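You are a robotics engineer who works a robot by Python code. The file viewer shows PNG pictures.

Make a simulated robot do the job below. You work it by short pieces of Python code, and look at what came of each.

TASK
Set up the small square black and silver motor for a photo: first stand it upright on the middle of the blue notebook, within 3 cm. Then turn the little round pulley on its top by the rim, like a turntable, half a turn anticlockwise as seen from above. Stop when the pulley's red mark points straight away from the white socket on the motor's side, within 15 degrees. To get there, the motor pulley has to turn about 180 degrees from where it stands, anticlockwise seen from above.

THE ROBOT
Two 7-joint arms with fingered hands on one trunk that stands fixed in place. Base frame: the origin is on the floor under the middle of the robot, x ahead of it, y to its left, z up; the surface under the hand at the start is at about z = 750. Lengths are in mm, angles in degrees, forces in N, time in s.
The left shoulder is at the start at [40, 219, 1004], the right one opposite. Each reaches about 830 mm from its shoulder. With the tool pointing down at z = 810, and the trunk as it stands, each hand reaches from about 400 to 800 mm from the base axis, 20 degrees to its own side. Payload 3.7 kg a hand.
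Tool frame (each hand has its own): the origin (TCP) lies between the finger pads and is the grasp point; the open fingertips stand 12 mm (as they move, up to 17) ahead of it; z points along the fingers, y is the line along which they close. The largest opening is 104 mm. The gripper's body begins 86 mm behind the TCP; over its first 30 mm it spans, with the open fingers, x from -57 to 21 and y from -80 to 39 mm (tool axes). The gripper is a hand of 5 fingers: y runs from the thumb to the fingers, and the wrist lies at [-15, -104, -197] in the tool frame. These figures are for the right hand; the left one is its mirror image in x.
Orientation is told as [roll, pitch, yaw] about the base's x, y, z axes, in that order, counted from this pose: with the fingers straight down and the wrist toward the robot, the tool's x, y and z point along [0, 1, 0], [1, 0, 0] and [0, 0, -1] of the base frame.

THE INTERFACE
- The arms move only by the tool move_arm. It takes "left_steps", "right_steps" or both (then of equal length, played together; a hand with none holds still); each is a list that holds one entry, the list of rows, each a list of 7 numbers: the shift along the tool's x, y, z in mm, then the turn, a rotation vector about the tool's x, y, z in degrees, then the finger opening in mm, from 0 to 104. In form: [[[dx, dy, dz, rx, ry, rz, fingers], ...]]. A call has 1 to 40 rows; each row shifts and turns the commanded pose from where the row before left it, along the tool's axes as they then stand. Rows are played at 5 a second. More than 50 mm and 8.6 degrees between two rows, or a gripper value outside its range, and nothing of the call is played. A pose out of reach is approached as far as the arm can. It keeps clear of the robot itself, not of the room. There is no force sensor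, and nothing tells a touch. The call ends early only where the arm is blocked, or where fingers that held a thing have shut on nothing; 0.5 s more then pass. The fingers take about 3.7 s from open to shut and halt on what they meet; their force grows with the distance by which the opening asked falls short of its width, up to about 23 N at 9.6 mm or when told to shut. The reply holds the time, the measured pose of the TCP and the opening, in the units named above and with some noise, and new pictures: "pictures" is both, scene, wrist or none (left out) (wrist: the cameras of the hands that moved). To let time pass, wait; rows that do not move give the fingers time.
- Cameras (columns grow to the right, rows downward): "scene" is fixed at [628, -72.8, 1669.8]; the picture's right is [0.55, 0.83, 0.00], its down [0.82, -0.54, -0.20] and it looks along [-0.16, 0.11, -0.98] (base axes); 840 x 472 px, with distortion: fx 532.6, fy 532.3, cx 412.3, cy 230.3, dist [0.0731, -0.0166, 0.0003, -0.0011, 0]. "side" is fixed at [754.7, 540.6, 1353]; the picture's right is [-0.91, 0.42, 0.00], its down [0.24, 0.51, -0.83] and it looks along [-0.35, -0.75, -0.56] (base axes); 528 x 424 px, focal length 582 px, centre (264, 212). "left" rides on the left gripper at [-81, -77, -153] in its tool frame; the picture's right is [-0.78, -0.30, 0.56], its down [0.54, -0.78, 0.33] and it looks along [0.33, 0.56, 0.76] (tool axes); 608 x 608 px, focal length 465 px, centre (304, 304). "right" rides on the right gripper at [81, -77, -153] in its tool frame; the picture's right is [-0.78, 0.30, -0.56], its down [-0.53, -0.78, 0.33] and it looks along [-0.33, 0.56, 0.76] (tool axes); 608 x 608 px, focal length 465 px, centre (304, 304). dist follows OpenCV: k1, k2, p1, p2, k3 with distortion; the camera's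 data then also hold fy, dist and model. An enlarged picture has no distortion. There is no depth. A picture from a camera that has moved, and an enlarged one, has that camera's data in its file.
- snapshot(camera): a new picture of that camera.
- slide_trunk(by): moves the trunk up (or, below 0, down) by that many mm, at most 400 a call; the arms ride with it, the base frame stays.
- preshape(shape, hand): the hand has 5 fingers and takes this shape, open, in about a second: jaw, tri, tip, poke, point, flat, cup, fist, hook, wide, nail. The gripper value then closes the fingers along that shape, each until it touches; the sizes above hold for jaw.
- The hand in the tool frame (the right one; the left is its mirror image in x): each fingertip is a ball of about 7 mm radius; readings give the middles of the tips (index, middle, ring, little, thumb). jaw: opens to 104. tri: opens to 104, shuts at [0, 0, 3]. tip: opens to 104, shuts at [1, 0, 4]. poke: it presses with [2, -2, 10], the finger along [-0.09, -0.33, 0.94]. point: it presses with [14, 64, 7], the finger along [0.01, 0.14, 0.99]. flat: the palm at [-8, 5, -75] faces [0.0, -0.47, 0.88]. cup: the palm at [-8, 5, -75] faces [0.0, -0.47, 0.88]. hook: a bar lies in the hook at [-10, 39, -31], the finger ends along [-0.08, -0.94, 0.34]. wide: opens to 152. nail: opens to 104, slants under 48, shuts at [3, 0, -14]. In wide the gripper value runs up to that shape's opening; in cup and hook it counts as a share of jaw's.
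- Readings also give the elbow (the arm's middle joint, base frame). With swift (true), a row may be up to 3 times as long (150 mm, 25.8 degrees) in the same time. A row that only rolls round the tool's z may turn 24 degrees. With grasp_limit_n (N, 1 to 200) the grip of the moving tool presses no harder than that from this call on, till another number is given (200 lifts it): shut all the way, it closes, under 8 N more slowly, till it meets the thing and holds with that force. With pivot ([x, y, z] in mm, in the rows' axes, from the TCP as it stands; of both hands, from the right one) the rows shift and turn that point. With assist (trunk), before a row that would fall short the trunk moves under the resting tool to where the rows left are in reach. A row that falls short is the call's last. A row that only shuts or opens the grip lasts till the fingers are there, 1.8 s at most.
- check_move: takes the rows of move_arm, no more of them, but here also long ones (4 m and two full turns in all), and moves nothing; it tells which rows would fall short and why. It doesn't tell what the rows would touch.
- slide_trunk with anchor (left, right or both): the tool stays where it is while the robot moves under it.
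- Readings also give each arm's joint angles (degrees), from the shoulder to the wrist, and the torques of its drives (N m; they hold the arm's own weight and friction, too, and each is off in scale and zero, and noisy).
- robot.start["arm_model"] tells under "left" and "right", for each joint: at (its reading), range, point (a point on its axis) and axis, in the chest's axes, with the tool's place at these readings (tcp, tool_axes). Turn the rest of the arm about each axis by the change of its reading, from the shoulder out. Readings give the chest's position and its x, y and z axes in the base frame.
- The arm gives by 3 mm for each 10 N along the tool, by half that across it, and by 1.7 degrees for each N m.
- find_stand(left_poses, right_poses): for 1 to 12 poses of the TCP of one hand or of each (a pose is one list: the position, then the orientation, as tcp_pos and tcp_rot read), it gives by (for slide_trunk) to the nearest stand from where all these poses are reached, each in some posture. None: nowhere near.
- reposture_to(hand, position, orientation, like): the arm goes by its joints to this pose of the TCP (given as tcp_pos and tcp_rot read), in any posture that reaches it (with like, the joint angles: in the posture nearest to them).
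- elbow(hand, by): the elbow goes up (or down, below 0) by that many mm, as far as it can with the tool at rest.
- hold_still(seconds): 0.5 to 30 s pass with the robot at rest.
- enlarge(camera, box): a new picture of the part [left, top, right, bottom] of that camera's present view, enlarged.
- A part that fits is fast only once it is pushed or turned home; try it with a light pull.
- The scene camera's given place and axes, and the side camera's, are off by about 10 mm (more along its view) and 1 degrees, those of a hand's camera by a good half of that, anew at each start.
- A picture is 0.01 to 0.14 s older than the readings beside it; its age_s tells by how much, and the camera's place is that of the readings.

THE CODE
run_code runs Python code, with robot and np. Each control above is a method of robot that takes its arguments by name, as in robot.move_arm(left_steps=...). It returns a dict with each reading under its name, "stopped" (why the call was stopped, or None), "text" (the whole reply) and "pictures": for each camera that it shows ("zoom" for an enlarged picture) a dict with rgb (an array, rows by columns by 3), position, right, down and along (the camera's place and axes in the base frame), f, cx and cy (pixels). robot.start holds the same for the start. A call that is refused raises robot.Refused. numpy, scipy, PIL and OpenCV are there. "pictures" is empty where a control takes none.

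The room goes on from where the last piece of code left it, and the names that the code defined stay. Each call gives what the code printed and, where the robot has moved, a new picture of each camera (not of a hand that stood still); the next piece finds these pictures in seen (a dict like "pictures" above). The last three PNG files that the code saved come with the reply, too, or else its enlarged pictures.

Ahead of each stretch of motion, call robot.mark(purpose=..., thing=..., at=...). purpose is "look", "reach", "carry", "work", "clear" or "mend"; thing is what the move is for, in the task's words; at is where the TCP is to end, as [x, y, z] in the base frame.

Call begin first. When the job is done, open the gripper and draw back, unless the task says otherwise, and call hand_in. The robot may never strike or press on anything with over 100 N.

Request:
begin()

```text
The code runs in /workdir/runs/start0.
t: 0.0
left_tcp_pos: [476.3, 193.3, 985.9]
left_tcp_rot: [0.0, 0.1, 0.0]
left_grip_width: 103.7
left_shape: jaw
left_fingertips: [[-5.7, 58.4, 3.8], [10.7, 58.7, 4.7], [26.9, 60.1, -0.2], [43.1, 57.0, -19.4], [-0.5, -58.6, 2.7]]
left_joint angles: [81.7, 38.8, -40.9, 111.5, 61.8, -115.2, 51.2]
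left_joint torques: [14.48, 1.42, 4.49, 0.55, -0.47, 0.58, 0.1]
left_elbow: [294.8, 405.4, 978.8]
right_tcp_pos: [465.8, -231.3, 1055.2]
right_tcp_rot: [-0.1, 0.0, 0.0]
right_grip_width: 103.9
right_shape: jaw
right_fingertips: [[6.1, 57.6, 3.0], [-11.3, 58.8, 4.2], [-28.2, 59.3, -0.5], [-43.0, 56.2, -18.8], [-0.3, -59.4, 1.9]]
right_joint angles: [98.8, 46.2, -50.1, 104.1, 74.8, -112.0, 48.2]
right_joint torques: [13.52, -0.61, 5.21, -1.31, -0.59, 0.56, -0.02]
right_elbow: [266.8, -437.9, 1053.1]
trunk travel left (down, up): [-241.0, 230.0]
chest position: [1.4, -0.5, 1004.4]
chest axes: [[1.0, 0.0, -0.0016], [0.0, 1.0, 0.0002], [0.0016, -0.0002, 1.0]]
at 0 s; pictures: scene, right, left, side
```

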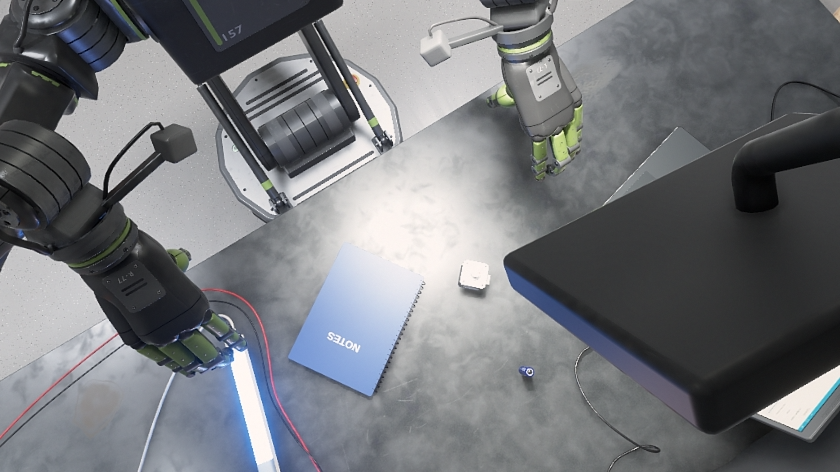

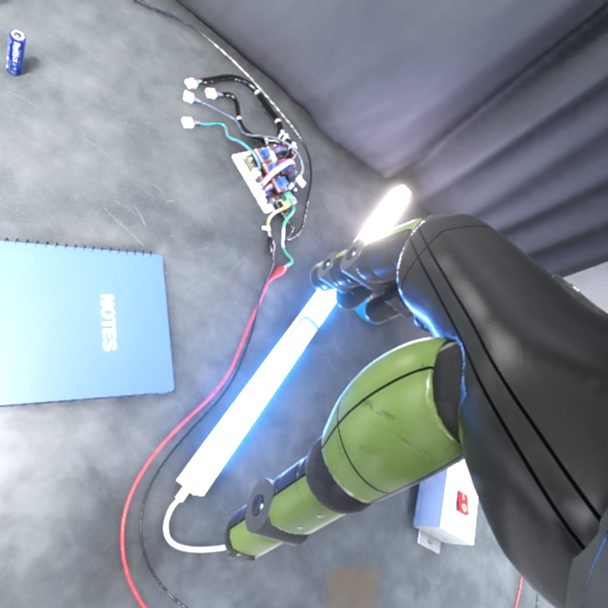

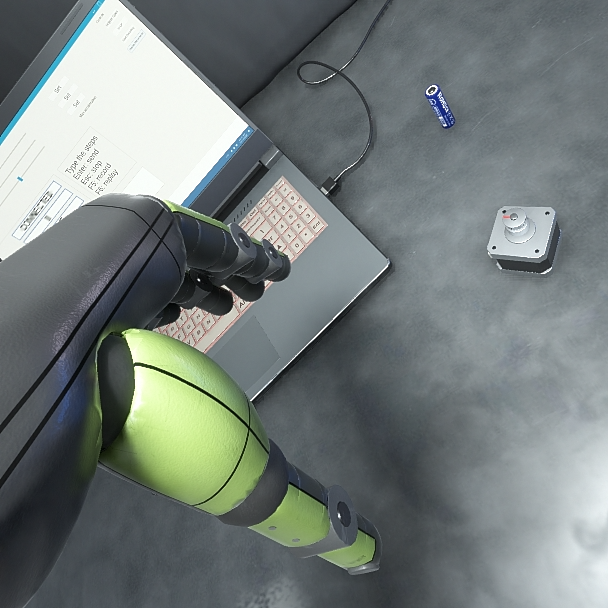

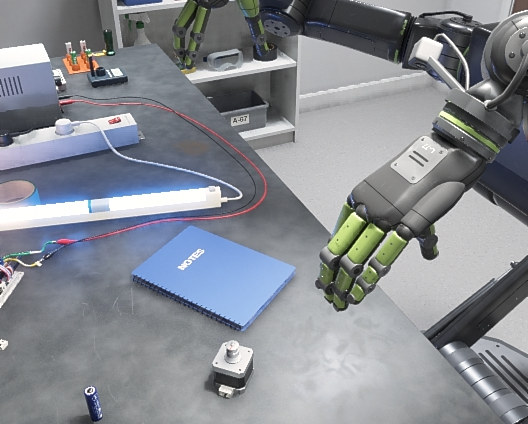

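```python
import json
print(robot.start.keys())
print(robot.start['arm_model'])
for k,v in robot.start['pictures'].items():
    print(k,{a:b for a,b in v.items() if a!='rgb'})
from PIL import Image
Z={}
def zoom(cam,box,name):
    r=robot.enlarge(camera=cam,box=box)
    p=r['pictures']['zoom']
    Z[name]=p
    Image.fromarray(p['rgb']).save(name+'.png')
    print(name,p['rgb'].shape,{a:b for a,b in p.items() if a!='rgb'})
    return p
zoom('scene',[440,245,510,305],'s_m')
zoom('side',[195,330,270,405],'d_m')
zoom('left',[470,185,580,295],'l_m')
```

```text
dict_keys(['stopped', 'text', 't', 'left_tcp_pos', 'left_tcp_rot', 'left_grip_width', 'left_shape', 'left_fingertips', 'left_joint angles', 'left_joint torques', 'left_elbow', 'right_tcp_pos', 'right_tcp_rot', 'right_grip_width', 'right_shape', 'right_fingertips', 'right_joint angles', 'right_joint torques', 'right_elbow', 'trunk travel left (down, up)', 'chest position', 'chest axes', 'pictures', 'arm_model'])
{'left': {'at': [81.74, 38.76, -40.94, 111.5, 61.76, -115.23, 51.17], 'range': [[-66.0, 170.0], [-23.0, 147.0], [-147.0, 147.0], [2.0, 144.0], [-164.0, 164.0], [-115.0, 115.0], [-172.0, 172.0]], 'point': [[38.4, 150.8, 0.6], [38.4, 219.4, 0.6], [111.9, 278.9, -10.0], [293.5, 407.7, -20.8], [329.9, 349.6, 46.1], [368.7, 209.3, 181.9], [401.9, 209.3, 138.1]], 'axis': [[0.0, -1.0, 0.0002], [0.1421, 0.0002, 0.9899], [-0.7719, -0.626, 0.111], [0.375, -0.5892, -0.7157], [-0.1948, 0.7047, -0.6822], [-0.6211, -0.627, -0.4703], [-0.6037, 0.0, 0.7972]], 'slides': [False, False, False, False, False, False, False], 'tcp': [473.6, 194.3, -15.1], 'tool_axes': [[0.0001, 1.0, 0.0001], [1.0, -0.0001, 0.0023], [0.0023, 0.0001, -1.0]]}, 'right': {'at': [98.84, 46.24, -50.1, 104.1, 74.82, -111.99, 48.17], 'range': [[-66.0, 170.0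], [-23.0, 147.0], [-147.0, 147.0], [2.0, 144.0], [-164.0, 164.0], [-115.0, 115.0], [-172.0, 172.0]], 'point': [[38.4, -150.4, 0.7], [38.4, -218.9, 0.7], [103.4, -287.7, 10.9], [264.1, -437.4, 49.2], [304.6, -384.1, 117.7], [357.9, -246.6, 251.5], [391.1, -246.6, 207.6]], 'axis': [[0.0, -1.0, 0.0002], [0.1553, -0.0002, -0.9879], [0.6833, -0.7222, 0.1076], [-0.5768, -0.4436, 0.686], [0.2677, 0.6907, 0.6718], [0.5938, -0.6673, 0.4495], [0.6033, -0.0004, -0.7975]], 'slides': [False, False, False, False, False, False, False], 'tcp': [462.7, -231.6, 54.4], 'tool_axes': [[0.0006, 1.0, 0.0], [1.0, -0.0006, 0.0018], [0.0018, 0.0, -1.0]]}}
scene {'position': array([ 628. ,  -72.8, 1669.8]), 'right': array([0.5548, 0.832 , 0.    ]), 'down': array([ 0.8158, -0.544 , -0.1964]), 'along': array([-0.1634,  0.1089, -0.9805]), 'f': 532.6, 'cx': 412.3, 'cy': 230.3, 'fy': 532.3, 'dist': array([ 0.0731, -0.0166,  0.0003, -0.0011,  0.    ]), 'model': 'radial', 'age_s': 0.092}
right {'position': array([ 390.7, -150.4, 1208.5]), 'right': array([ 0.2954, -0.7765,  0.5566]), 'down': array([-0.7776, -0.5338, -0.3321]), 'along': array([ 0.5551, -0.3347, -0.7615]), 'f': 465.4, 'cx': 304.0, 'cy': 304.0, 'age_s': 0.053}
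left {'position': array([ 400.5,  112.3, 1138.4]), 'right': array([-0.2944, -0.776 , -0.5578]), 'down': array([-0.7771,  0.5341, -0.3329]), 'along': array([ 0.5562,  0.3356, -0.7603]), 'f': 465.4, 'cx': 304.0, 'cy': 304.0, 'age_s': 0.022}
side {'position': array([ 754.7,  540.6, 1353. ]), 'right': array([-0.9069,  0.4214,  0.    ]), 'down': array([ 0.237 ,  0.5099, -0.8269]), 'along': array([-0.3485, -0.7499, -0.5623]), 'f': 582.5, 'cx': 264.0, 'cy': 212.0, 'age_s': 0.088}
s_m (475, 840, 3) {'position': array([ 628. ,  -72.8, 1669.8]), 'right': array([0.5548, 0.832 , 0.    ]), 'down': array([ 0.8158, -0.544 , -0.1964]), 'along': array([-0.1634,  0.1089, -0.9805]), 'f': 4218.0, 'cx': -75.8, 'cy': -116.3, 'age_s': 0.092}
d_m (424, 528, 3) {'position': array([ 754.7,  540.6, 1353. ]), 'right': array([-0.9069,  0.4214,  0.    ]), 'down': array([ 0.237 ,  0.5099, -0.8269]), 'along': array([-0.3485, -0.7499, -0.5623]), 'f': 3292.9, 'cx': 442.1, 'cy': -667.1, 'age_s': 0.088}
l_m (608, 608, 3) {'position': array([ 400.5,  112.3, 1138.4]), 'right': array([-0.2944, -0.776 , -0.5578]), 'down': array([-0.7771,  0.5341, -0.3329]), 'along': array([ 0.5562,  0.3356, -0.7603]), 'f': 2572.3, 'cx': -917.5, 'cy': 657.7, 'age_s': 0.022}
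at 0 s; pictures: s_m.png, d_m.png, l_m.png
```

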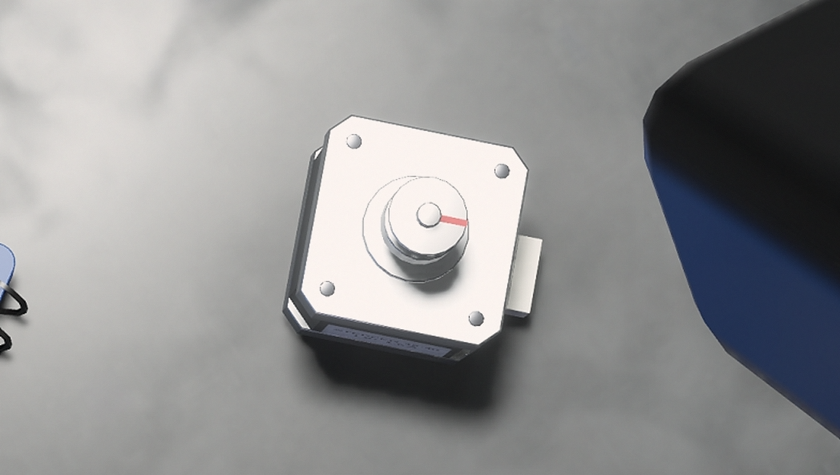

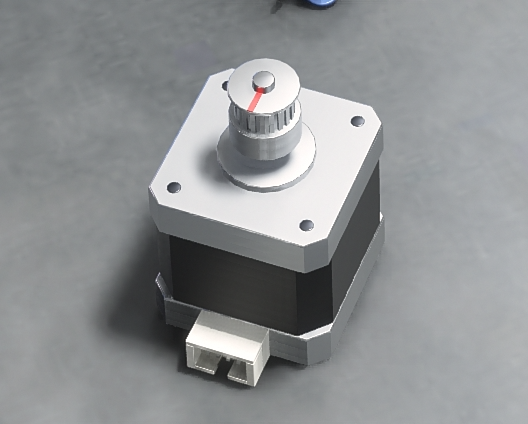

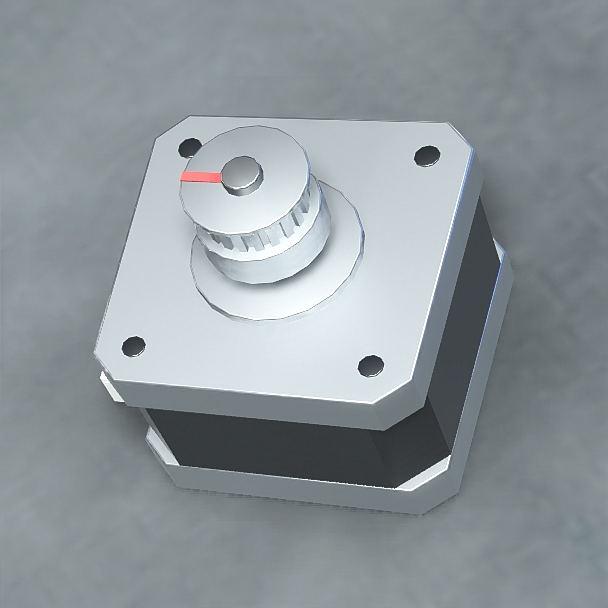

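```python
import cv2
from scipy.spatial.transform import Rotation as Rot
from scipy.optimize import least_squares
np.set_printoptions(precision=2,suppress=True,linewidth=150)
def ray(p,uv):
    if 'dist' in p:
        K=np.array([[p['f'],0,p['cx']],[0,p.get('fy',p['f']),p['cy']],[0,0,1]])
        x,y=cv2.undistortPoints(np.array([[uv]],float),K,np.array(p['dist'])).ravel()
    else:
        x=(uv[0]-p['cx'])/p['f'];y=(uv[1]-p['cy'])/p['f']
    d=x*np.array(p['right'])+y*np.array(p['down'])+np.array(p['along'])
    return np.array(p['position'],float),d/np.linalg.norm(d)
def onz(p,uv,z):
    o,d=ray(p,uv);return o+d*(z-o[2])/d[2]
def proj(p,X):
    X=np.atleast_2d(X)-p['position']
    x=X@p['right']/(X@p['along']);y=X@p['down']/(X@p['along'])
    if 'dist' in p:
        k1,k2,p1,p2,k3=p['dist'];r2=x*x+y*y;s=1+k1*r2+k2*r2*r2
        x,y=x*s+2*p1*x*y+p2*(r2+2*x*x),y*s+p1*(r2+2*y*y)+2*p2*x*y
    return np.c_[x*p['f']+p['cx'],y*p.get('fy',p['f'])+p['cy']]
def tri(obs):
    A=np.zeros((3,3));b=np.zeros(3);R=[]
    for p,uv in obs:
        o,d=ray(p,uv);M=np.eye(3)-np.outer(d,d);A+=M;b+=M@o;R.append((o,M))
    X=np.linalg.solve(A,b)
    return X,np.array([np.linalg.norm(M@(X-o)) for o,M in R])
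pts={'A':[(354,141),(357,121),(371,366)],'B':[(502,171),(307,225),(133,346)],'C':[(476,318),(174,187),(190,147)],'D':[(327,288),(227,86),(427,156)],'shaft':[(429,214),(263.5,79),(240,173)],'mark':[(467,223),(250,111),(181,177)]}
for k,v in pts.items():
    print(k,*tri(list(zip([Z['s_m'],Z['d_m'],Z['l_m']],v))))
    print('   ',[onz(Z[n],u,790) for n,u in zip(['s_m','d_m','l_m'],v)])
zoom('scene',[270,230,440,410],'s_n')
zoom('side',[120,210,310,345],'d_n')
zoom('right',[0,210,230,440],'r_n')
```

```text
A [568.73  72.41 798.  ] [ 9.97 10.01  1.39]
    [array([577.38,  69.47, 790.  ]), array([555.97,  67.54, 790.  ]), array([573.27,  72.77, 790.  ])]
B [590.49  94.48 797.89] [10.43 10.36  1.36]
    [array([599.82,  91.69, 790.  ]), array([577.79,  90.21, 790.  ]), array([595.38,  95.38, 790.  ])]
C [612.56  72.53 797.84] [10.44 10.42  1.79]
    [array([622.  ,  69.39, 790.  ]), array([600.18,  68.07, 790.  ]), array([618.16,  73.32, 790.  ])]
D [590.91  50.46 797.77] [ 9.95 10.01  1.88]
    [array([599.63,  47.12, 790.  ]), array([578.58,  45.49, 790.  ]), array([596.03,  50.81, 790.  ])]
shaft [590.51  72.71 821.41] [10.13 10.08  1.5 ]
    [array([598.74,  73.74, 790.  ]), array([570.24,  47.02, 790.  ]), array([609.91,  70.34, 790.  ])]
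mark [596.08  78.34 819.6 ] [10.25 10.15  1.48]
    [array([604.7 ,  79.27, 790.  ]), array([576.67,  54.65, 790.  ]), array([614.72,  76.73, 790.  ])]
s_n (475, 840, 3) {'position': array([ 628. ,  -72.8, 1669.8]), 'right': array([0.55, 0.83, 0.  ]), 'down': array([ 0.82, -0.54, -0.2 ]), 'along': array([-0.16,  0.11, -0.98]), 'f': 1414.9, 'cx': 571.0, 'cy': 0.8, 'age_s': 0.092}
d_n (424, 528, 3) {'position': array([ 754.7,  540.6, 1353. ]), 'right': array([-0.91,  0.42,  0.  ]), 'down': array([ 0.24,  0.51, -0.83]), 'along': array([-0.35, -0.75, -0.56]), 'f': 1618.6, 'cx': 400.2, 'cy': 30.0, 'age_s': 0.088}
r_n (608, 608, 3) {'position': array([ 390.7, -150.4, 1208.5]), 'right': array([ 0.3 , -0.78,  0.56]), 'down': array([-0.78, -0.53, -0.33]), 'along': array([ 0.56, -0.33, -0.76]), 'f': 1230.2, 'cx': 803.6, 'cy': 248.5, 'age_s': 0.053}
at 0 s; pictures: s_n.png, d_n.png, r_n.png
```

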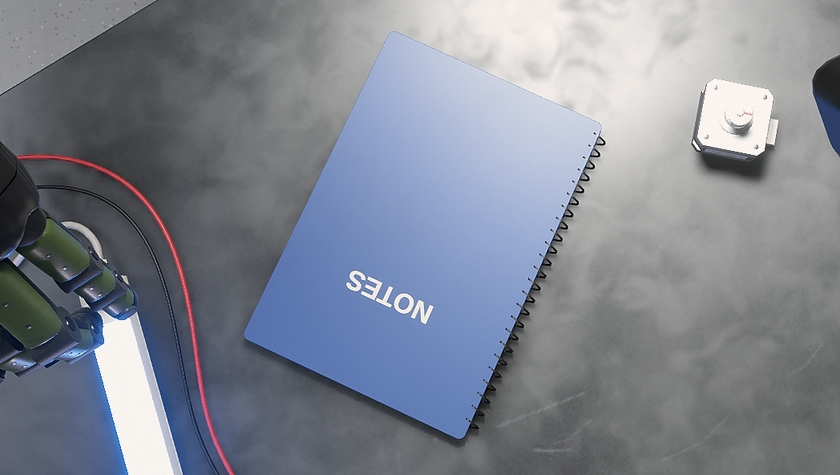

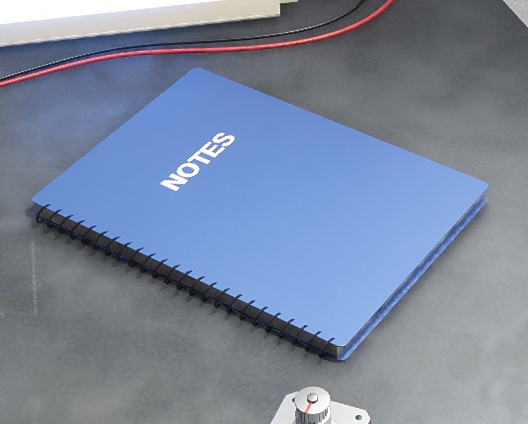

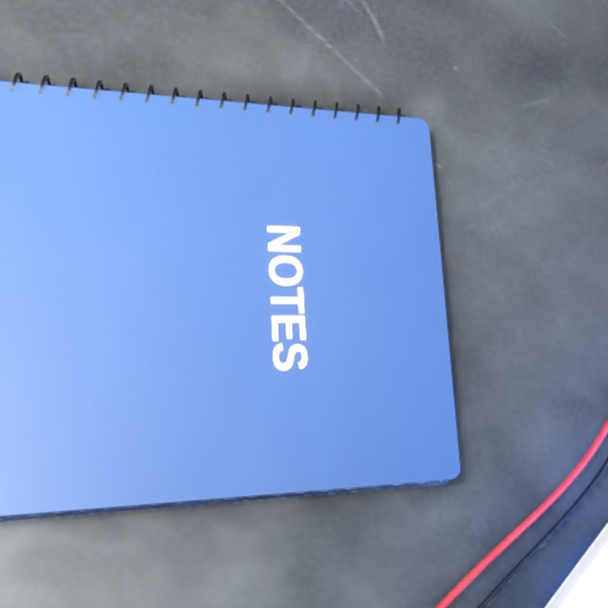

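```python
zoom('scene',[475,70,600,195],'s_lh')
zoom('side',[305,195,455,320],'d_lh')
zoom('left',[200,200,400,600],'l_lh')
```

```text
s_lh (475, 840, 3) {'position': array([ 628. ,  -72.8, 1669.8]), 'right': array([0.55, 0.83, 0.  ]), 'down': array([ 0.82, -0.54, -0.2 ]), 'along': array([-0.16,  0.11, -0.98]), 'f': 2033.3, 'cx': -54.6, 'cy': 608.1, 'age_s': 0.092}
d_lh (424, 528, 3) {'position': array([ 754.7,  540.6, 1353. ]), 'right': array([-0.91,  0.42,  0.  ]), 'down': array([ 0.24,  0.51, -0.83]), 'along': array([-0.35, -0.75, -0.56]), 'f': 1975.7, 'cx': -129.5, 'cy': 57.7, 'age_s': 0.088}
l_lh (608, 608, 3) {'position': array([ 400.5,  112.3, 1138.4]), 'right': array([-0.29, -0.78, -0.56]), 'down': array([-0.78,  0.53, -0.33]), 'along': array([ 0.56,  0.34, -0.76]), 'f': 707.4, 'cx': 310.1, 'cy': 158.1, 'age_s': 0.022}
at 0 s; pictures: s_lh.png, d_lh.png, l_lh.png
```

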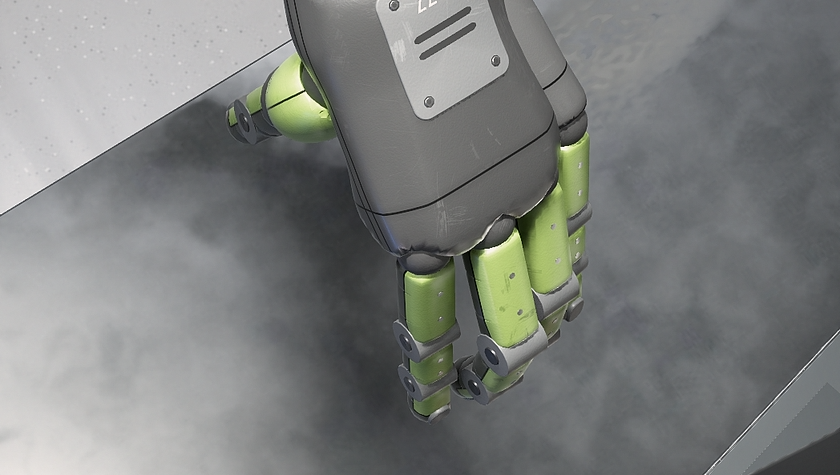

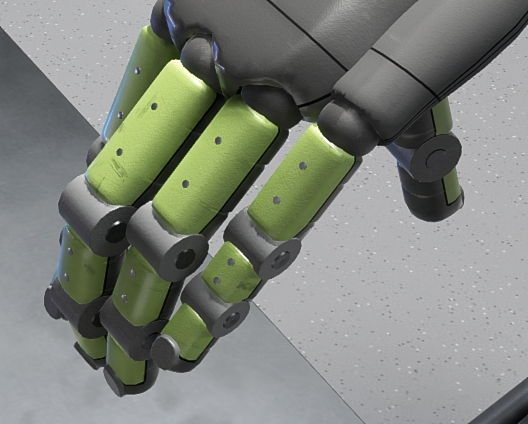

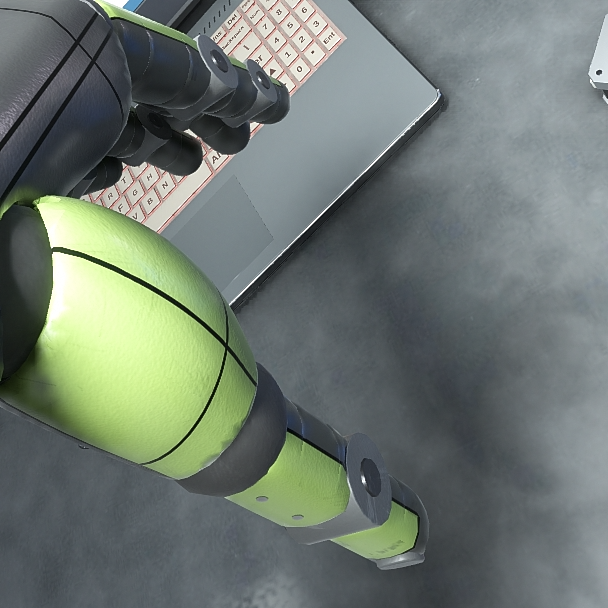

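```python
def sheet(names,out):
    ims=[Z[n]['rgb'] for n in names]
    H=max(i.shape[0] for i in ims)
    Image.fromarray(np.hstack([np.pad(i,((0,H-i.shape[0]),(0,0),(0,0))) for i in ims])).save(out+'.png')
zoom('scene',[490,340,560,410],'s_b')
zoom('side',[55,360,130,424],'d_b')
zoom('left',[390,55,490,155],'l_b')
```

```text
s_b (475, 840, 3) {'position': array([ 628. ,  -72.8, 1669.8]), 'right': array([0.55, 0.83, 0.  ]), 'down': array([ 0.82, -0.54, -0.2 ]), 'along': array([-0.16,  0.11, -0.98]), 'f': 3650.0, 'cx': -346.3, 'cy': -746.3, 'age_s': 0.092}
d_b (424, 528, 3) {'position': array([ 754.7,  540.6, 1353. ]), 'right': array([-0.91,  0.42,  0.  ]), 'down': array([ 0.24,  0.51, -0.83]), 'along': array([-0.35, -0.75, -0.56]), 'f': 3858.8, 'cx': 1400.2, 'cy': -980.5, 'age_s': 0.088}
l_b (608, 608, 3) {'position': array([ 400.5,  112.3, 1138.4]), 'right': array([-0.29, -0.78, -0.56]), 'down': array([-0.78,  0.53, -0.33]), 'along': array([ 0.56,  0.34, -0.76]), 'f': 2829.5, 'cx': -522.9, 'cy': 1513.9, 'age_s': 0.022}
at 0 s; pictures: s_b.png, d_b.png, l_b.png
```

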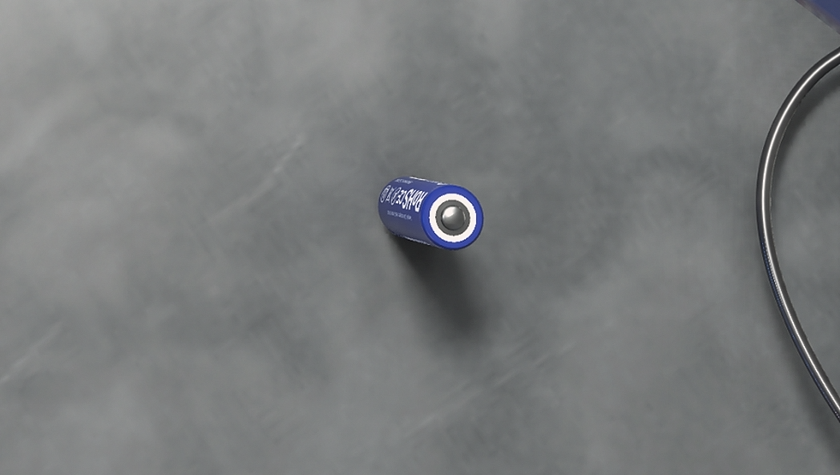

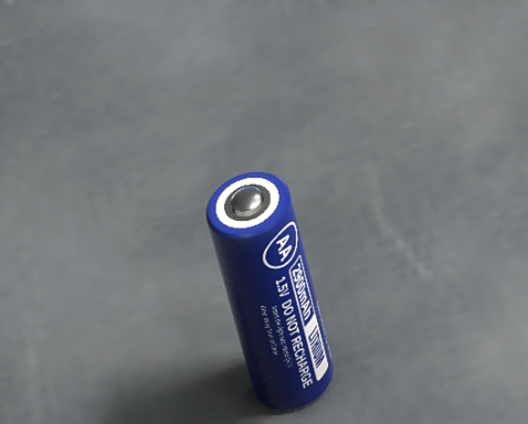

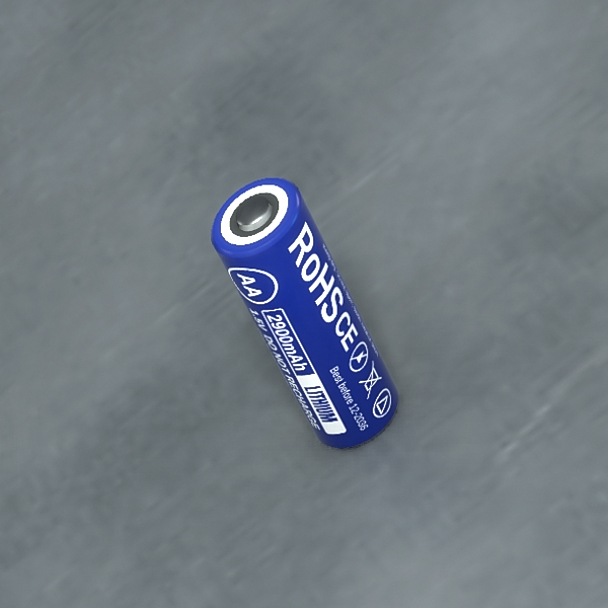

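```python
zoom('right',[0,5,100,105],'r_b')
zoom('scene',[130,235,270,385],'s_rh')
zoom('side',[160,0,290,90],'d_rh')
```

```text
r_b (608, 608, 3) {'position': array([ 390.7, -150.4, 1208.5]), 'right': array([ 0.3 , -0.78,  0.56]), 'down': array([-0.78, -0.53, -0.33]), 'along': array([ 0.56, -0.33, -0.76]), 'f': 2829.5, 'cx': 1848.3, 'cy': 1817.9, 'age_s': 0.053}
s_rh (475, 840, 3) {'position': array([ 628. ,  -72.8, 1669.8]), 'right': array([0.55, 0.83, 0.  ]), 'down': array([ 0.82, -0.54, -0.2 ]), 'along': array([-0.16,  0.11, -0.98]), 'f': 1702.4, 'cx': 1086.9, 'cy': -14.6, 'age_s': 0.092}
d_rh (424, 528, 3) {'position': array([ 754.7,  540.6, 1353. ]), 'right': array([-0.91,  0.42,  0.  ]), 'down': array([ 0.24,  0.51, -0.83]), 'along': array([-0.35, -0.75, -0.56]), 'f': 2365.7, 'cx': 422.4, 'cy': 861.0, 'age_s': 0.088}
at 0 s; pictures: r_b.png, s_rh.png, d_rh.png
```

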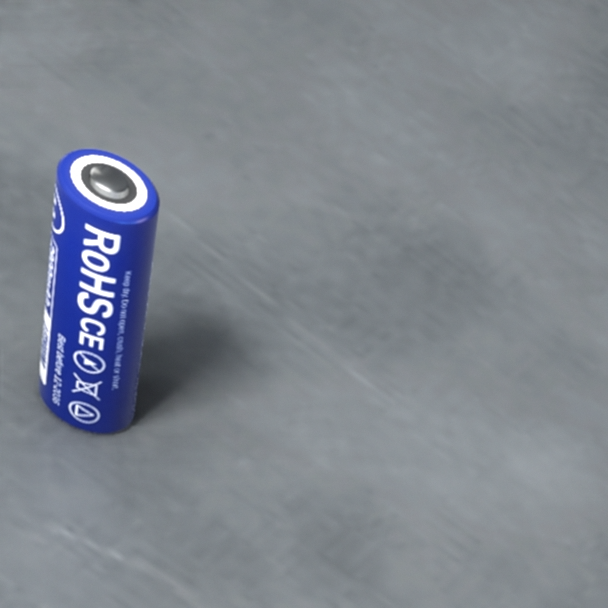

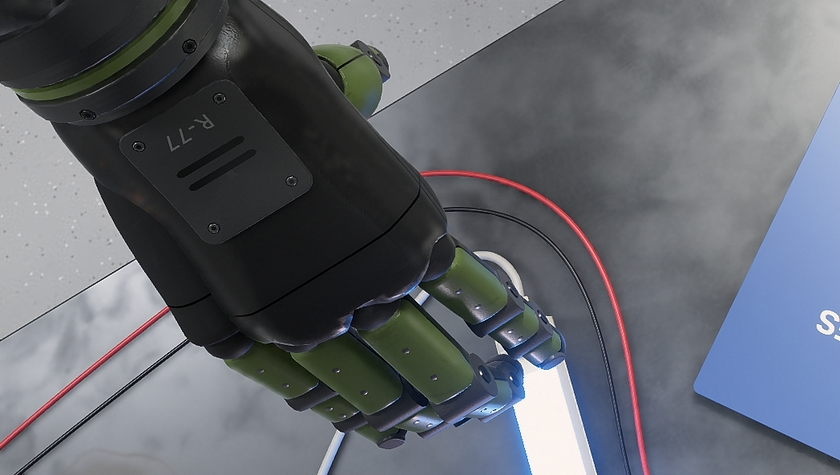

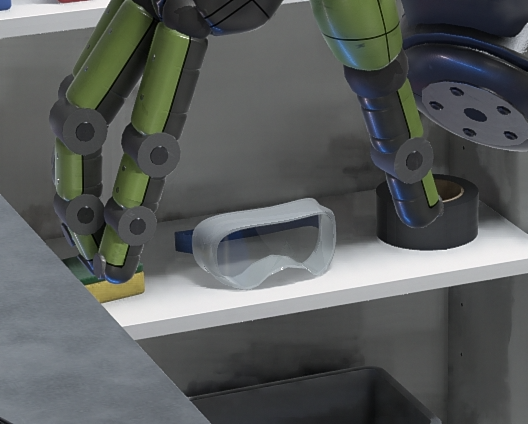

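```python
R0=np.array([[0,1,0],[1,0,0],[0,0,-1.]]).T
def Rm(rpy): return Rot.from_euler('xyz',rpy,degrees=True).as_matrix()@R0
def rpy(R): return Rot.from_matrix(R@R0.T).as_euler('xyz',degrees=True)
def tips(r,h):
    return np.array(r[h+'_tcp_pos'])+np.array(r[h+'_fingertips'])@Rm(r[h+'_tcp_rot']).T
S=robot.start
TL=tips(S,'left');TR=tips(S,'right')
for n,T in [('s_lh',TL),('d_lh',TL),('l_lh',TL),('s_rh',TR),('d_rh',TR)]:
    print(n,proj(Z[n],T).round(0).tolist())
print(proj(S['pictures']['right'],TR))
Z['r_0']=S['pictures']['right'];Z['l_0']=S['pictures']['left'];Z['s_0']=S['pictures']['scene'];Z['d_0']=S['pictures']['side']
def corr(p,c):
    B=np.c_[p['right'],p['down'],p['along']]
    B2=B@Rot.from_rotvec(np.radians(c[3:])).as_matrix()
    q=dict(p);q['position']=p['position']+B@c[:3];q['right'],q['down'],q['along']=B2.T
    return q
OBS={k:list(zip(['s_m','d_m','l_m'],v)) for k,v in pts.items()}
OBS['bat']=[('s_b',(453,217)),('d_b',(247,202)),('l_b',(254,212)),('r_b',(109,181))]
OBS['N1']=[('s_n',(392,28)),('d_n',(491,184))]
OBS['N2']=[('s_n',(604,124)),('d_n',(343,349))]
OBS['N3']=[('s_n',(464,441)),('d_n',(30,201)),('r_n',(428,119))]
OBS['N4']=[('s_n',(242,338)),('d_n',(197,66)),('r_n',(461,478))]
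KN=[('l_lh',(402,535),TL[4]),('l_lh',(268,103),TL[0]),('l_lh',(228,133),TL[1]),('l_lh',(182,155),TL[2]),
('s_lh',(430,403),TL[0]),('s_lh',(243,120),TL[4]),('d_lh',(428,200),TL[4]),('d_lh',(180,352),TL[3]),('d_lh',(135,375),TL[2]),
('d_rh',(120,266),TR[0]),('d_rh',(420,208),TR[4]),('s_rh',(547,350),TR[0]),('r_0',(245,538),TR[4]),('r_0',(324,276),TR[0])]
CI={'s':0,'d':1,'l':2,'r':3}
def ba(extra=None):
    keys=list(OBS)
    x0=np.r_[np.zeros(24),np.concatenate([tri([(Z[n],u) for n,u in OBS[k]])[0] for k in keys])]
    def res(x):
        C=x[:24].reshape(4,6);P=dict(zip(keys,x[24:].reshape(-1,3)))
        r=[C[0]/[7,7,12,.7,.7,.7],C[1]/[7,7,12,.7,.7,.7],C[2]/[4,4,6,.4,.4,.4],C[3]/[4,4,6,.4,.4,.4]]
        cache={}
        def e(n,u,X):
            if n not in cache: cache[n]=corr(Z[n],C[CI[n[0]]])
            p=cache[n]
            return (proj(p,X)[0]-u)*((X-p['position'])@p['along'])/p['f']
        for k in keys:
            for n,u in OBS[k]: r.append(e(n,u,P[k])/(0.8 if k[0]=='N' else 0.3))
        for n,u,X in KN: r.append(e(n,u,X)/2.0)
        for a,b in ['AB','BC','CD','DA']:
            r.append([(np.linalg.norm(P[a]-P[b])-31)/0.3,(P[a][2]-P[b][2])/0.3])
        for a in '234': r.append([(P['N1'][2]-P['N'+a][2])/0.7])
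        if extra: r.append(extra(P))
        return np.concatenate(r)
    s=least_squares(res,x0)
    C=s.x[:24].reshape(4,6);P=dict(zip(keys,s.x[24:].reshape(-1,3)))
    cov=np.linalg.inv(s.jac.T@s.jac);sd=np.sqrt(np.diag(cov))[24:].reshape(-1,3)
    print('cost',s.cost,len(s.fun));print(C)
    for i,k in enumerate(keys): print(k,P[k],sd[i])
    for n,u,X in KN:
        p=corr(Z[n],C[CI[n[0]]]);print(n,(proj(p,X)[0]-u)*((X-p['position'])@p['along'])/p['f'])
    return C,P
C,P=ba()
```

```text
s_lh [[412.0, 374.0], [450.0, 351.0], [492.0, 325.0], [539.0, 275.0], [233.0, 108.0]]
d_lh [[53.0, 326.0], [81.0, 365.0], [108.0, 392.0], [157.0, 373.0], [407.0, 221.0]]
l_lh [[276.0, 119.0], [238.0, 148.0], [190.0, 167.0], [111.0, 182.0], [397.0, 530.0]]
s_rh [[568.0, 319.0], [528.0, 350.0], [483.0, 379.0], [422.0, 397.0], [390.0, 58.0]]
d_rh [[98.0, 297.0], [80.0, 284.0], [62.0, 256.0], [54.0, 192.0], [396.0, 239.0]]
[[325.98 279.75]
 [352.58 298.62]
 [384.61 313.12]
 [433.17 322.61]
 [247.54 553.74]]
cost 11.588843748173675 127
[[-3.24 -6.13 19.84  0.19  0.28 -0.71]
 [-3.93 -0.31  0.61 -0.68 -0.28  0.02]
 [ 0.66  2.94  5.2  -0.18  0.28  0.21]
 [ 1.94  1.81 -9.62  0.21 -0.25  0.  ]]
A [567.85  75.61 790.88] [1.03 0.96 1.48]
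B [589.44  97.76 790.9 ] [1.05 0.96 1.48]
C [611.59  76.09 790.91] [1.07 0.97 1.48]
D [590.06  53.97 790.87] [1.05 0.98 1.48]
shaft [589.54  75.99 814.68] [0.99 0.92 1.4 ]
mark [595.05  81.62 812.88] [1.01 0.92 1.41]
bat [760.84  60.18 800.3 ] [1.4  1.11 1.71]
N1 [422.89 -71.63 763.  ] [1.37 1.31 1.93]
N2 [547.56   8.58 762.88] [1.23 1.2  1.94]
N3 [ 661.38 -167.47  762.85] [1.45 1.38 1.96]
N4 [ 536.54 -248.37  763.06] [1.36 1.59 2.04]
l_lh [-1.57 -1.93]
l_lh [0.23 1.07]
l_lh [0.72 1.1 ]
l_lh [-0.25  0.25]
s_lh [-1.06 -1.62]
s_lh [1.1  0.91]
d_lh [ 0.76 -0.39]
d_lh [ 0.56 -0.26]
d_lh [-0.48 -1.54]
d_rh [0.02 0.6 ]
d_rh [-0.5   0.43]
s_rh [-0.56 -0.59]
r_0 [ 0.81 -0.74]
r_0 [-0.43  1.35]
at 0 s; pictures: none, as the robot has not moved
```

```python
from PIL import ImageDraw
def cam(n): return corr(Z[n],C[CI[n[0]]])
M=np.mean([P[k] for k in 'ABCD'],0);NB=np.mean([P['N'+k] for k in '1234'],0);print(M,NB)
def circ(c,r,z):
    t=np.linspace(0,2*np.pi,60);return np.c_[c[0]+r*np.cos(t),c[1]+r*np.sin(t),np.full(60,z)]
def overlay(n,curves,out,s=2,p=None):
    p=p or cam(n);im=Image.fromarray(p['rgb']);im=im.resize((im.width*s,im.height*s),Image.LANCZOS);d=ImageDraw.Draw(im)
    for c in curves:
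        d.line([tuple(x) for x in (proj(p,c))*s],fill=(0,255,0),width=1)
    im.save(out+'.png')
def sq(c,a,h,z):
    return np.array([[c[0]+h*2**.5*np.cos(np.radians(a+45+90*i)),c[1]+h*2**.5*np.sin(np.radians(a+45+90*i)),z] for i in range(5)])
zt=M[2]
overlay('d_m',[circ(M,8,zt+22),circ(M,8,zt+13.5),circ(M,8,zt+6),sq(M,45.6,21.15,zt),sq(M,45.6,21.15,zt-40)],'o1')
print('laptop',onz(cam('l_0'),(390,262),765),onz(cam('l_0'),(250,400),765),onz(cam('l_0'),(280,150),765))
for z in [1100,1150,1200,1250,1300,1400]:
    X=onz(cam('s_0'),(505,262),z);print(X,proj(cam('d_0'),X))
print('tube',onz(cam('s_0'),(230,340),770),onz(cam('s_0'),(268,470),770))
for h in ['left','right']:
    for yaw in range(-180,181,30):
        r=robot.find_stand(**{h+'_poses':[[542,-120,810,0,0,yaw]]})
        print(h,yaw,r['text'][:150].replace('\n',' '))
```

```text
[589.74  75.86 790.89] [ 542.09 -119.72  762.95]
laptop [650.27 177.42 765.  ] [605.58 371.22 765.  ] [885.5  230.25 765.  ]
[ 606.93   57.4  1100.  ] [[197.93 129.6 ]]
[ 607.93   45.85 1150.  ] [[189.    75.52]]
[ 608.93   34.3  1200.  ] [[179.37  17.17]]
[ 609.93   22.75 1250.  ] [[168.94 -46.  ]]
[ 610.93   11.2  1300.  ] [[ 157.62 -114.58]]
[ 612.93  -11.9  1400.  ] [[ 131.79 -271.08]]
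tube [ 462.48 -308.81  770.  ] [ 663.22 -352.87  770.  ]
left -180 by: None
left -150 by: None
left -120 by: None
left -90 by: 0.0
left -60 by: 0.0
left -30 by: 0.0
left 0 by: 0.0
left 30 by: 0.0
left 60 by: None
left 90 by: None
left 120 by: None
left 150 by: None
left 180 by: None
right -180 by: None
right -150 by: None
right -120 by: 0.0
right -90 by: 0.0
right -60 by: 0.0
right -30 by: 0.0
right 0 by: 0.0
right 30 by: 0.0
right 60 by: 0.0
right 90 by: 0.0
right 120 by: 0.0
right 150 by: None
right 180 by: None
at 0 s; pictures: scene, side, o1.png
```

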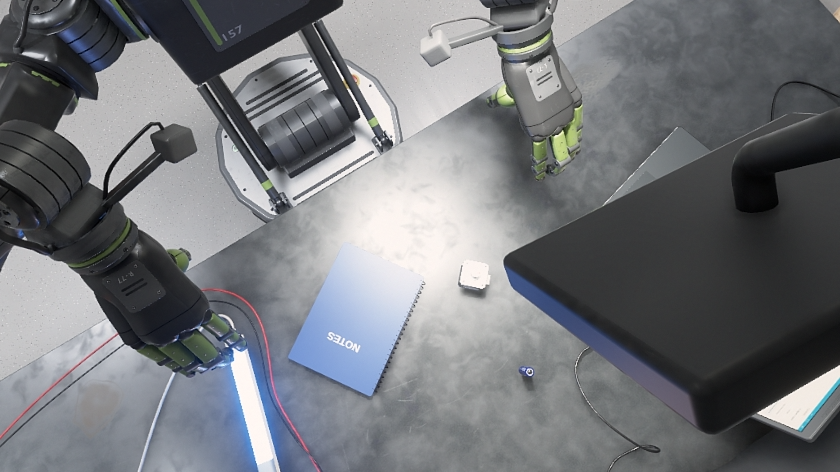

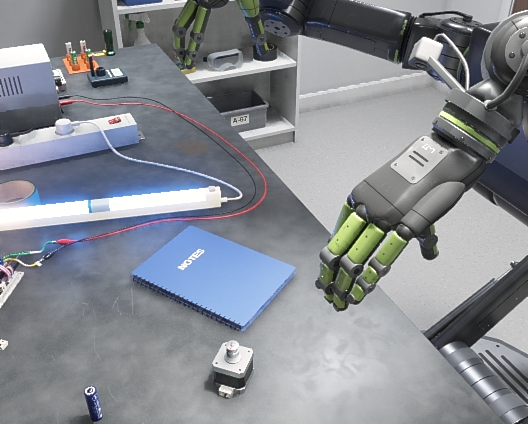

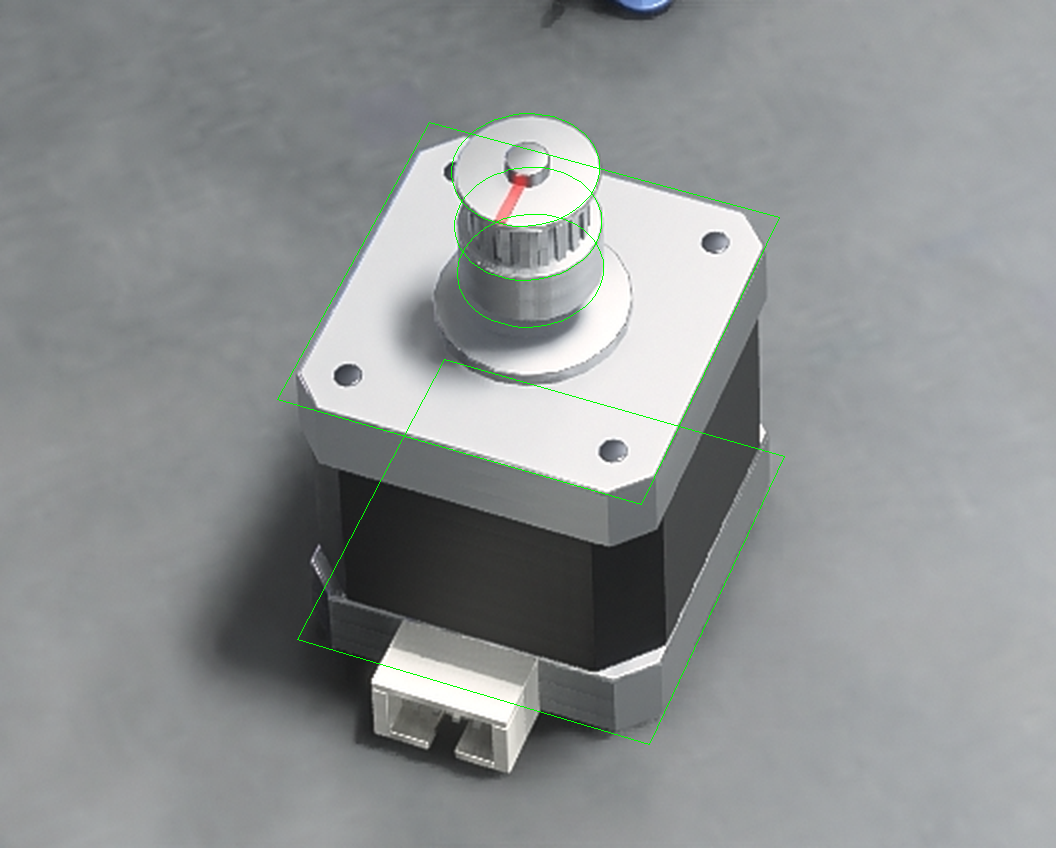

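```python
def rows_from(p0,Ra,path):
    rows=[];p=np.array(p0,float);R=Ra
    for q,Rq,g in path:
        rows.append([*map(float,R.T@(np.array(q)-p)),*map(float,Rot.from_matrix(R.T@Rq).as_rotvec(degrees=True)),float(g)])
        p=np.array(q,float);R=Rq
    return rows
pL,RL=np.array(S['left_tcp_pos']),Rm(S['left_tcp_rot'])
pR,RR=np.array(S['right_tcp_pos']),Rm(S['right_tcp_rot'])
Y=Rm([0,0,-44.4])
print(robot.check_move(left_steps=[rows_from(pL,RL,[([590,76,860],Y,80),([590,76,775],Y,80),([590,76,820],Y,80),([542,-120,820],Y,80),([542,-120,787],Y,80),([542,-120,870],Y,80)])])['text'])
for y0 in [-90,-75,-60,-50]:
    path=[([542,-120,880],Rm([0,0,y0]),50),([542,-120,820],Rm([0,0,y0]),50)]+[([542,-120,820],Rm([0,0,y0+10*i]),50) for i in range(1,21)]
    print(y0,robot.check_move(right_steps=[rows_from(pR,RR,path)])['text'])
```

```text
every row is in reach
left fingertips at the last pose, as now bent (base frame): [[579.0, -164.0, 869.0], [591.0, -153.0, 868.0], [604.0, -141.0, 872.0], [612.0, -128.0, 891.0], [499.0, -78.0, 870.0]]
-90 every row is in reach
right fingertips at the last pose, as now bent (base frame): [[516.0, -68.0, 819.0], [531.0, -61.0, 818.0], [547.0, -55.0, 822.0], [562.0, -52.0, 841.0], [561.0, -176.0, 820.0]]
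-75 every row is in reach
right fingertips at the last pose, as now bent (base frame): [[503.0, -76.0, 819.0], [516.0, -65.0, 818.0], [530.0, -56.0, 822.0], [544.0, -49.0, 841.0], [575.0, -168.0, 820.0]]
-60 every row is in reach
right fingertips at the last pose, as now bent (base frame): [[493.0, -87.0, 819.0], [503.0, -74.0, 818.0], [514.0, -61.0, 822.0], [525.0, -51.0, 841.0], [586.0, -158.0, 820.0]]
-50 every row is in reach
right fingertips at the last pose, as now bent (base frame): [[488.0, -96.0, 819.0], [496.0, -81.0, 818.0], [504.0, -66.0, 822.0], [513.0, -54.0, 841.0], [592.0, -150.0, 820.0]]
at 0 s; pictures: scene, side
```

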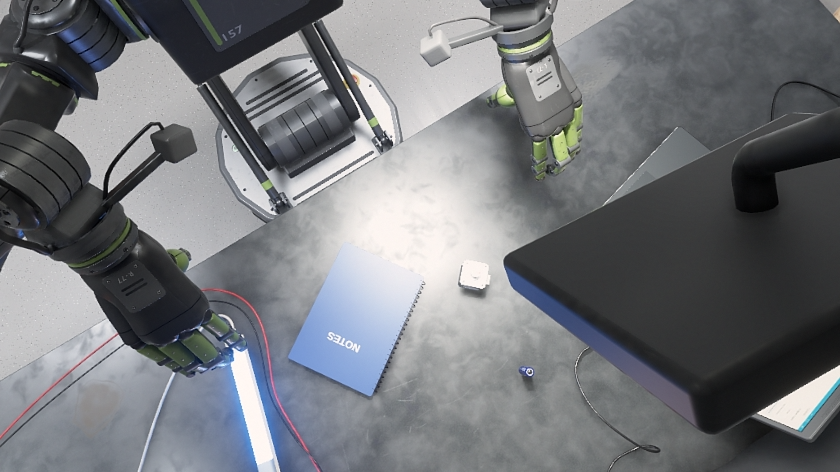

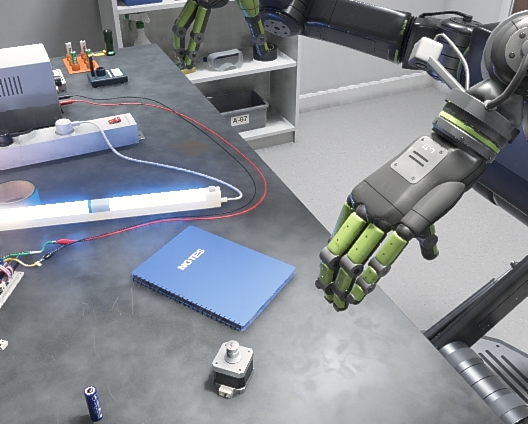

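```python
from scipy.spatial.transform import Slerp
CMD={'left':[pL.copy(),Rm([0,0,0]),104.],'right':[pR.copy(),Rm([0,0,0]),104.]}
def show(r,hs):
    print('t',r['t'],'stopped',r['stopped'],'chest',r['chest position'])
    for h in hs:
        for k in ['tcp_pos','tcp_rot','grip_width','fingertips','joint angles','joint torques','elbow']: print(' ',h,k,r[h+'_'+k])
        print('  cmd',CMD[h][0],rpy(CMD[h][1]),CMD[h][2])
def bez(ps,t):
    ps=[np.array(p,float) for p in ps]
    while len(ps)>1: ps=[a*(1-t)+b*t for a,b in zip(ps,ps[1:])]
    return ps[0]
def ease(n,ramp=3):
    v=np.minimum(np.minimum(np.arange(1,n+1),np.arange(n,0,-1)),ramp).astype(float);return np.cumsum(v)/v.sum()
def curve(h,ctrl,R=None,g=None,n=10,ramp=3,rot_end=1.0):
    p0,Ra,g0=CMD[h];R=Ra if R is None else R;g=g0 if g is None else g
    ts=np.linspace(0,1,300);Q=np.array([bez([p0]+list(ctrl),t) for t in ts])
    L=np.r_[0,np.cumsum(np.linalg.norm(np.diff(Q,axis=0),axis=1))]+ts*1e-6;L/=L[-1]
    sl=Slerp([0,1],Rot.from_matrix([Ra,R]))
    return [(np.array([np.interp(s,L,Q[:,i]) for i in range(3)]),sl(min(1,s/rot_end)).as_matrix(),g0+(g-g0)*min(1,s/rot_end)) for s in ease(n,ramp)]
LOG=[]
def play(paths,**kw):
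    a={h+'_steps':[rows_from(CMD[h][0],CMD[h][1],p)] for h,p in paths.items()}
    r=robot.move_arm(**a,**kw)
    for h,p in paths.items(): CMD[h]=[np.array(p[-1][0],float),p[-1][1],p[-1][2]]
    LOG.append(r);show(r,list(paths));
    extra=[l for l in r['text'].split('\n') if not l.startswith(('left_','right_','t:','chest','trunk travel'))]
    if extra: print(extra)
    return r
G=np.r_[M[:2],776.]-Y[:,0]*1.0
robot.mark(purpose='reach',thing='motor',at=G.tolist())
r=robot.preshape(shape='tri',hand='left');show(r,['left'])
r=play({'left':curve('left',[G+[-10,10,150],G+[0,0,70]],Y,72,n=12)})
```

```text
t 0.9 stopped None chest [1.5, -0.5, 1004.4]
  left tcp_pos [476.5, 193.6, 985.9]
  left tcp_rot [0.0, 0.1, 0.0]
  left grip_width 101.8
  left fingertips [[-7.7, 58.0, 3.0], [9.0, 59.0, 4.0], [25.7, -8.4, -50.1], [36.3, -10.7, -55.5], [-0.5, -58.6, 2.7]]
  left joint angles [81.8, 38.8, -40.9, 111.4, 61.8, -115.2, 51.1]
  left joint torques [14.54, 1.43, 4.53, 0.6, -0.48, 0.61, 0.01]
  left elbow [298.5, 409.2, 982.0]
  cmd [476.3 193.3 985.9] [0. 0. 0.] 104.0
t 4.5 stopped None chest [1.9, -0.9, 1004.7]
  left tcp_pos [588.5, 74.4, 848.2]
  left tcp_rot [0.0, 0.0, -44.3]
  left grip_width 70.7
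  left fingertips [[-8.9, 43.4, 4.2], [9.9, 42.4, 3.0], [25.4, -6.3, -56.0], [35.8, -7.9, -61.6], [0.1, -44.2, 3.2]]
  left joint angles [74.2, 26.2, -55.8, 81.7, 68.8, -76.5, 2.4]
  left joint torques [17.46, 1.32, 6.05, 3.01, 0.14, 0.73, 0.11]
  left elbow [321.3, 347.9, 934.6]
  cmd [589.04  75.14 846.  ] [  0.    0.  -44.4] 72.0
["left joints allow a turn about the tool's z of: [70.0, -140.0]"]
at 5 s; pictures: scene, left, side
```

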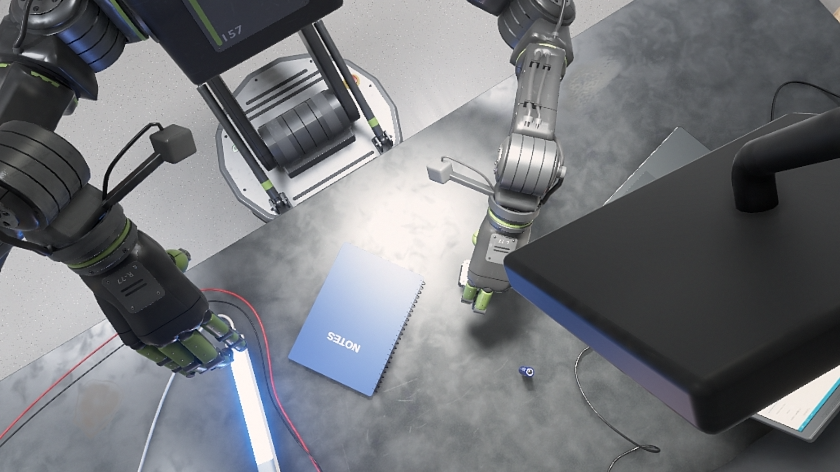

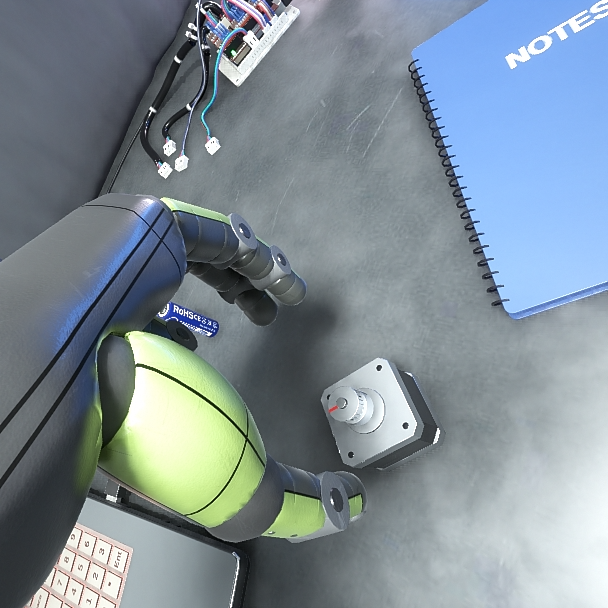

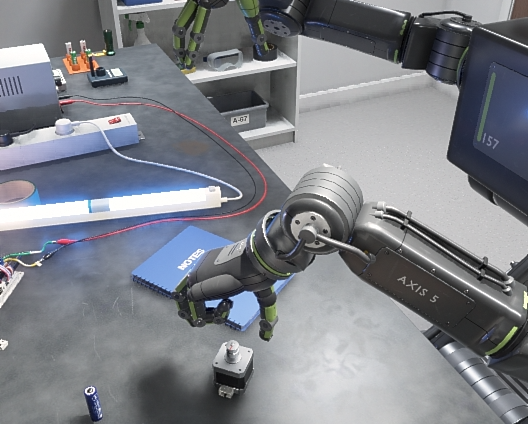

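```python
zoom('left',[310,345,450,485],'l_m2')
zoom('side',[160,260,300,410],'d_2')
overlay('l_m2',[circ(M,8,zt+22),sq(M,45.6,21.15,zt),sq(M,45.6,15.5,zt),sq(M,45.6,21.15,zt-40)],'o1',s=1)
print(proj(cam('l_m2'),np.array([P[k] for k in ['A','B','C','D','shaft']])))
print(proj(cam('d_2'),tips(LOG[-1],'left')))
Z['l_1']=seen['left']
print(proj(cam('l_1'),np.array([P[k] for k in ['N2','N3']])))
```

```text
l_m2 (608, 608, 3) {'position': array([477.2,  69.9, 999.6]), 'right': array([-0.75, -0.35, -0.56]), 'down': array([-0.18,  0.93, -0.33]), 'along': array([ 0.63, -0.15, -0.76]), 'f': 2021.1, 'cx': -26.1, 'cy': -178.1, 'age_s': 0.042}
d_2 (424, 528, 3) {'position': array([ 754.7,  540.6, 1353. ]), 'right': array([-0.91,  0.42,  0.  ]), 'down': array([ 0.24,  0.51, -0.83]), 'along': array([-0.35, -0.75, -0.56]), 'f': 1646.4, 'cx': 360.1, 'cy': -135.7, 'age_s': 0.108}
[[402.66 349.68]
 [163.17 478.26]
 [ 69.81 226.45]
 [286.6   96.36]
 [119.58 250.14]]
[[184.32 147.51]
 [167.76 175.84]
 [254.26 125.38]
 [247.05 133.71]
 [368.02 210.52]]
[[504.16 315.3 ]
 [407.22  50.72]]
at 5 s; pictures: l_m2.png, d_2.png, o1.png
```

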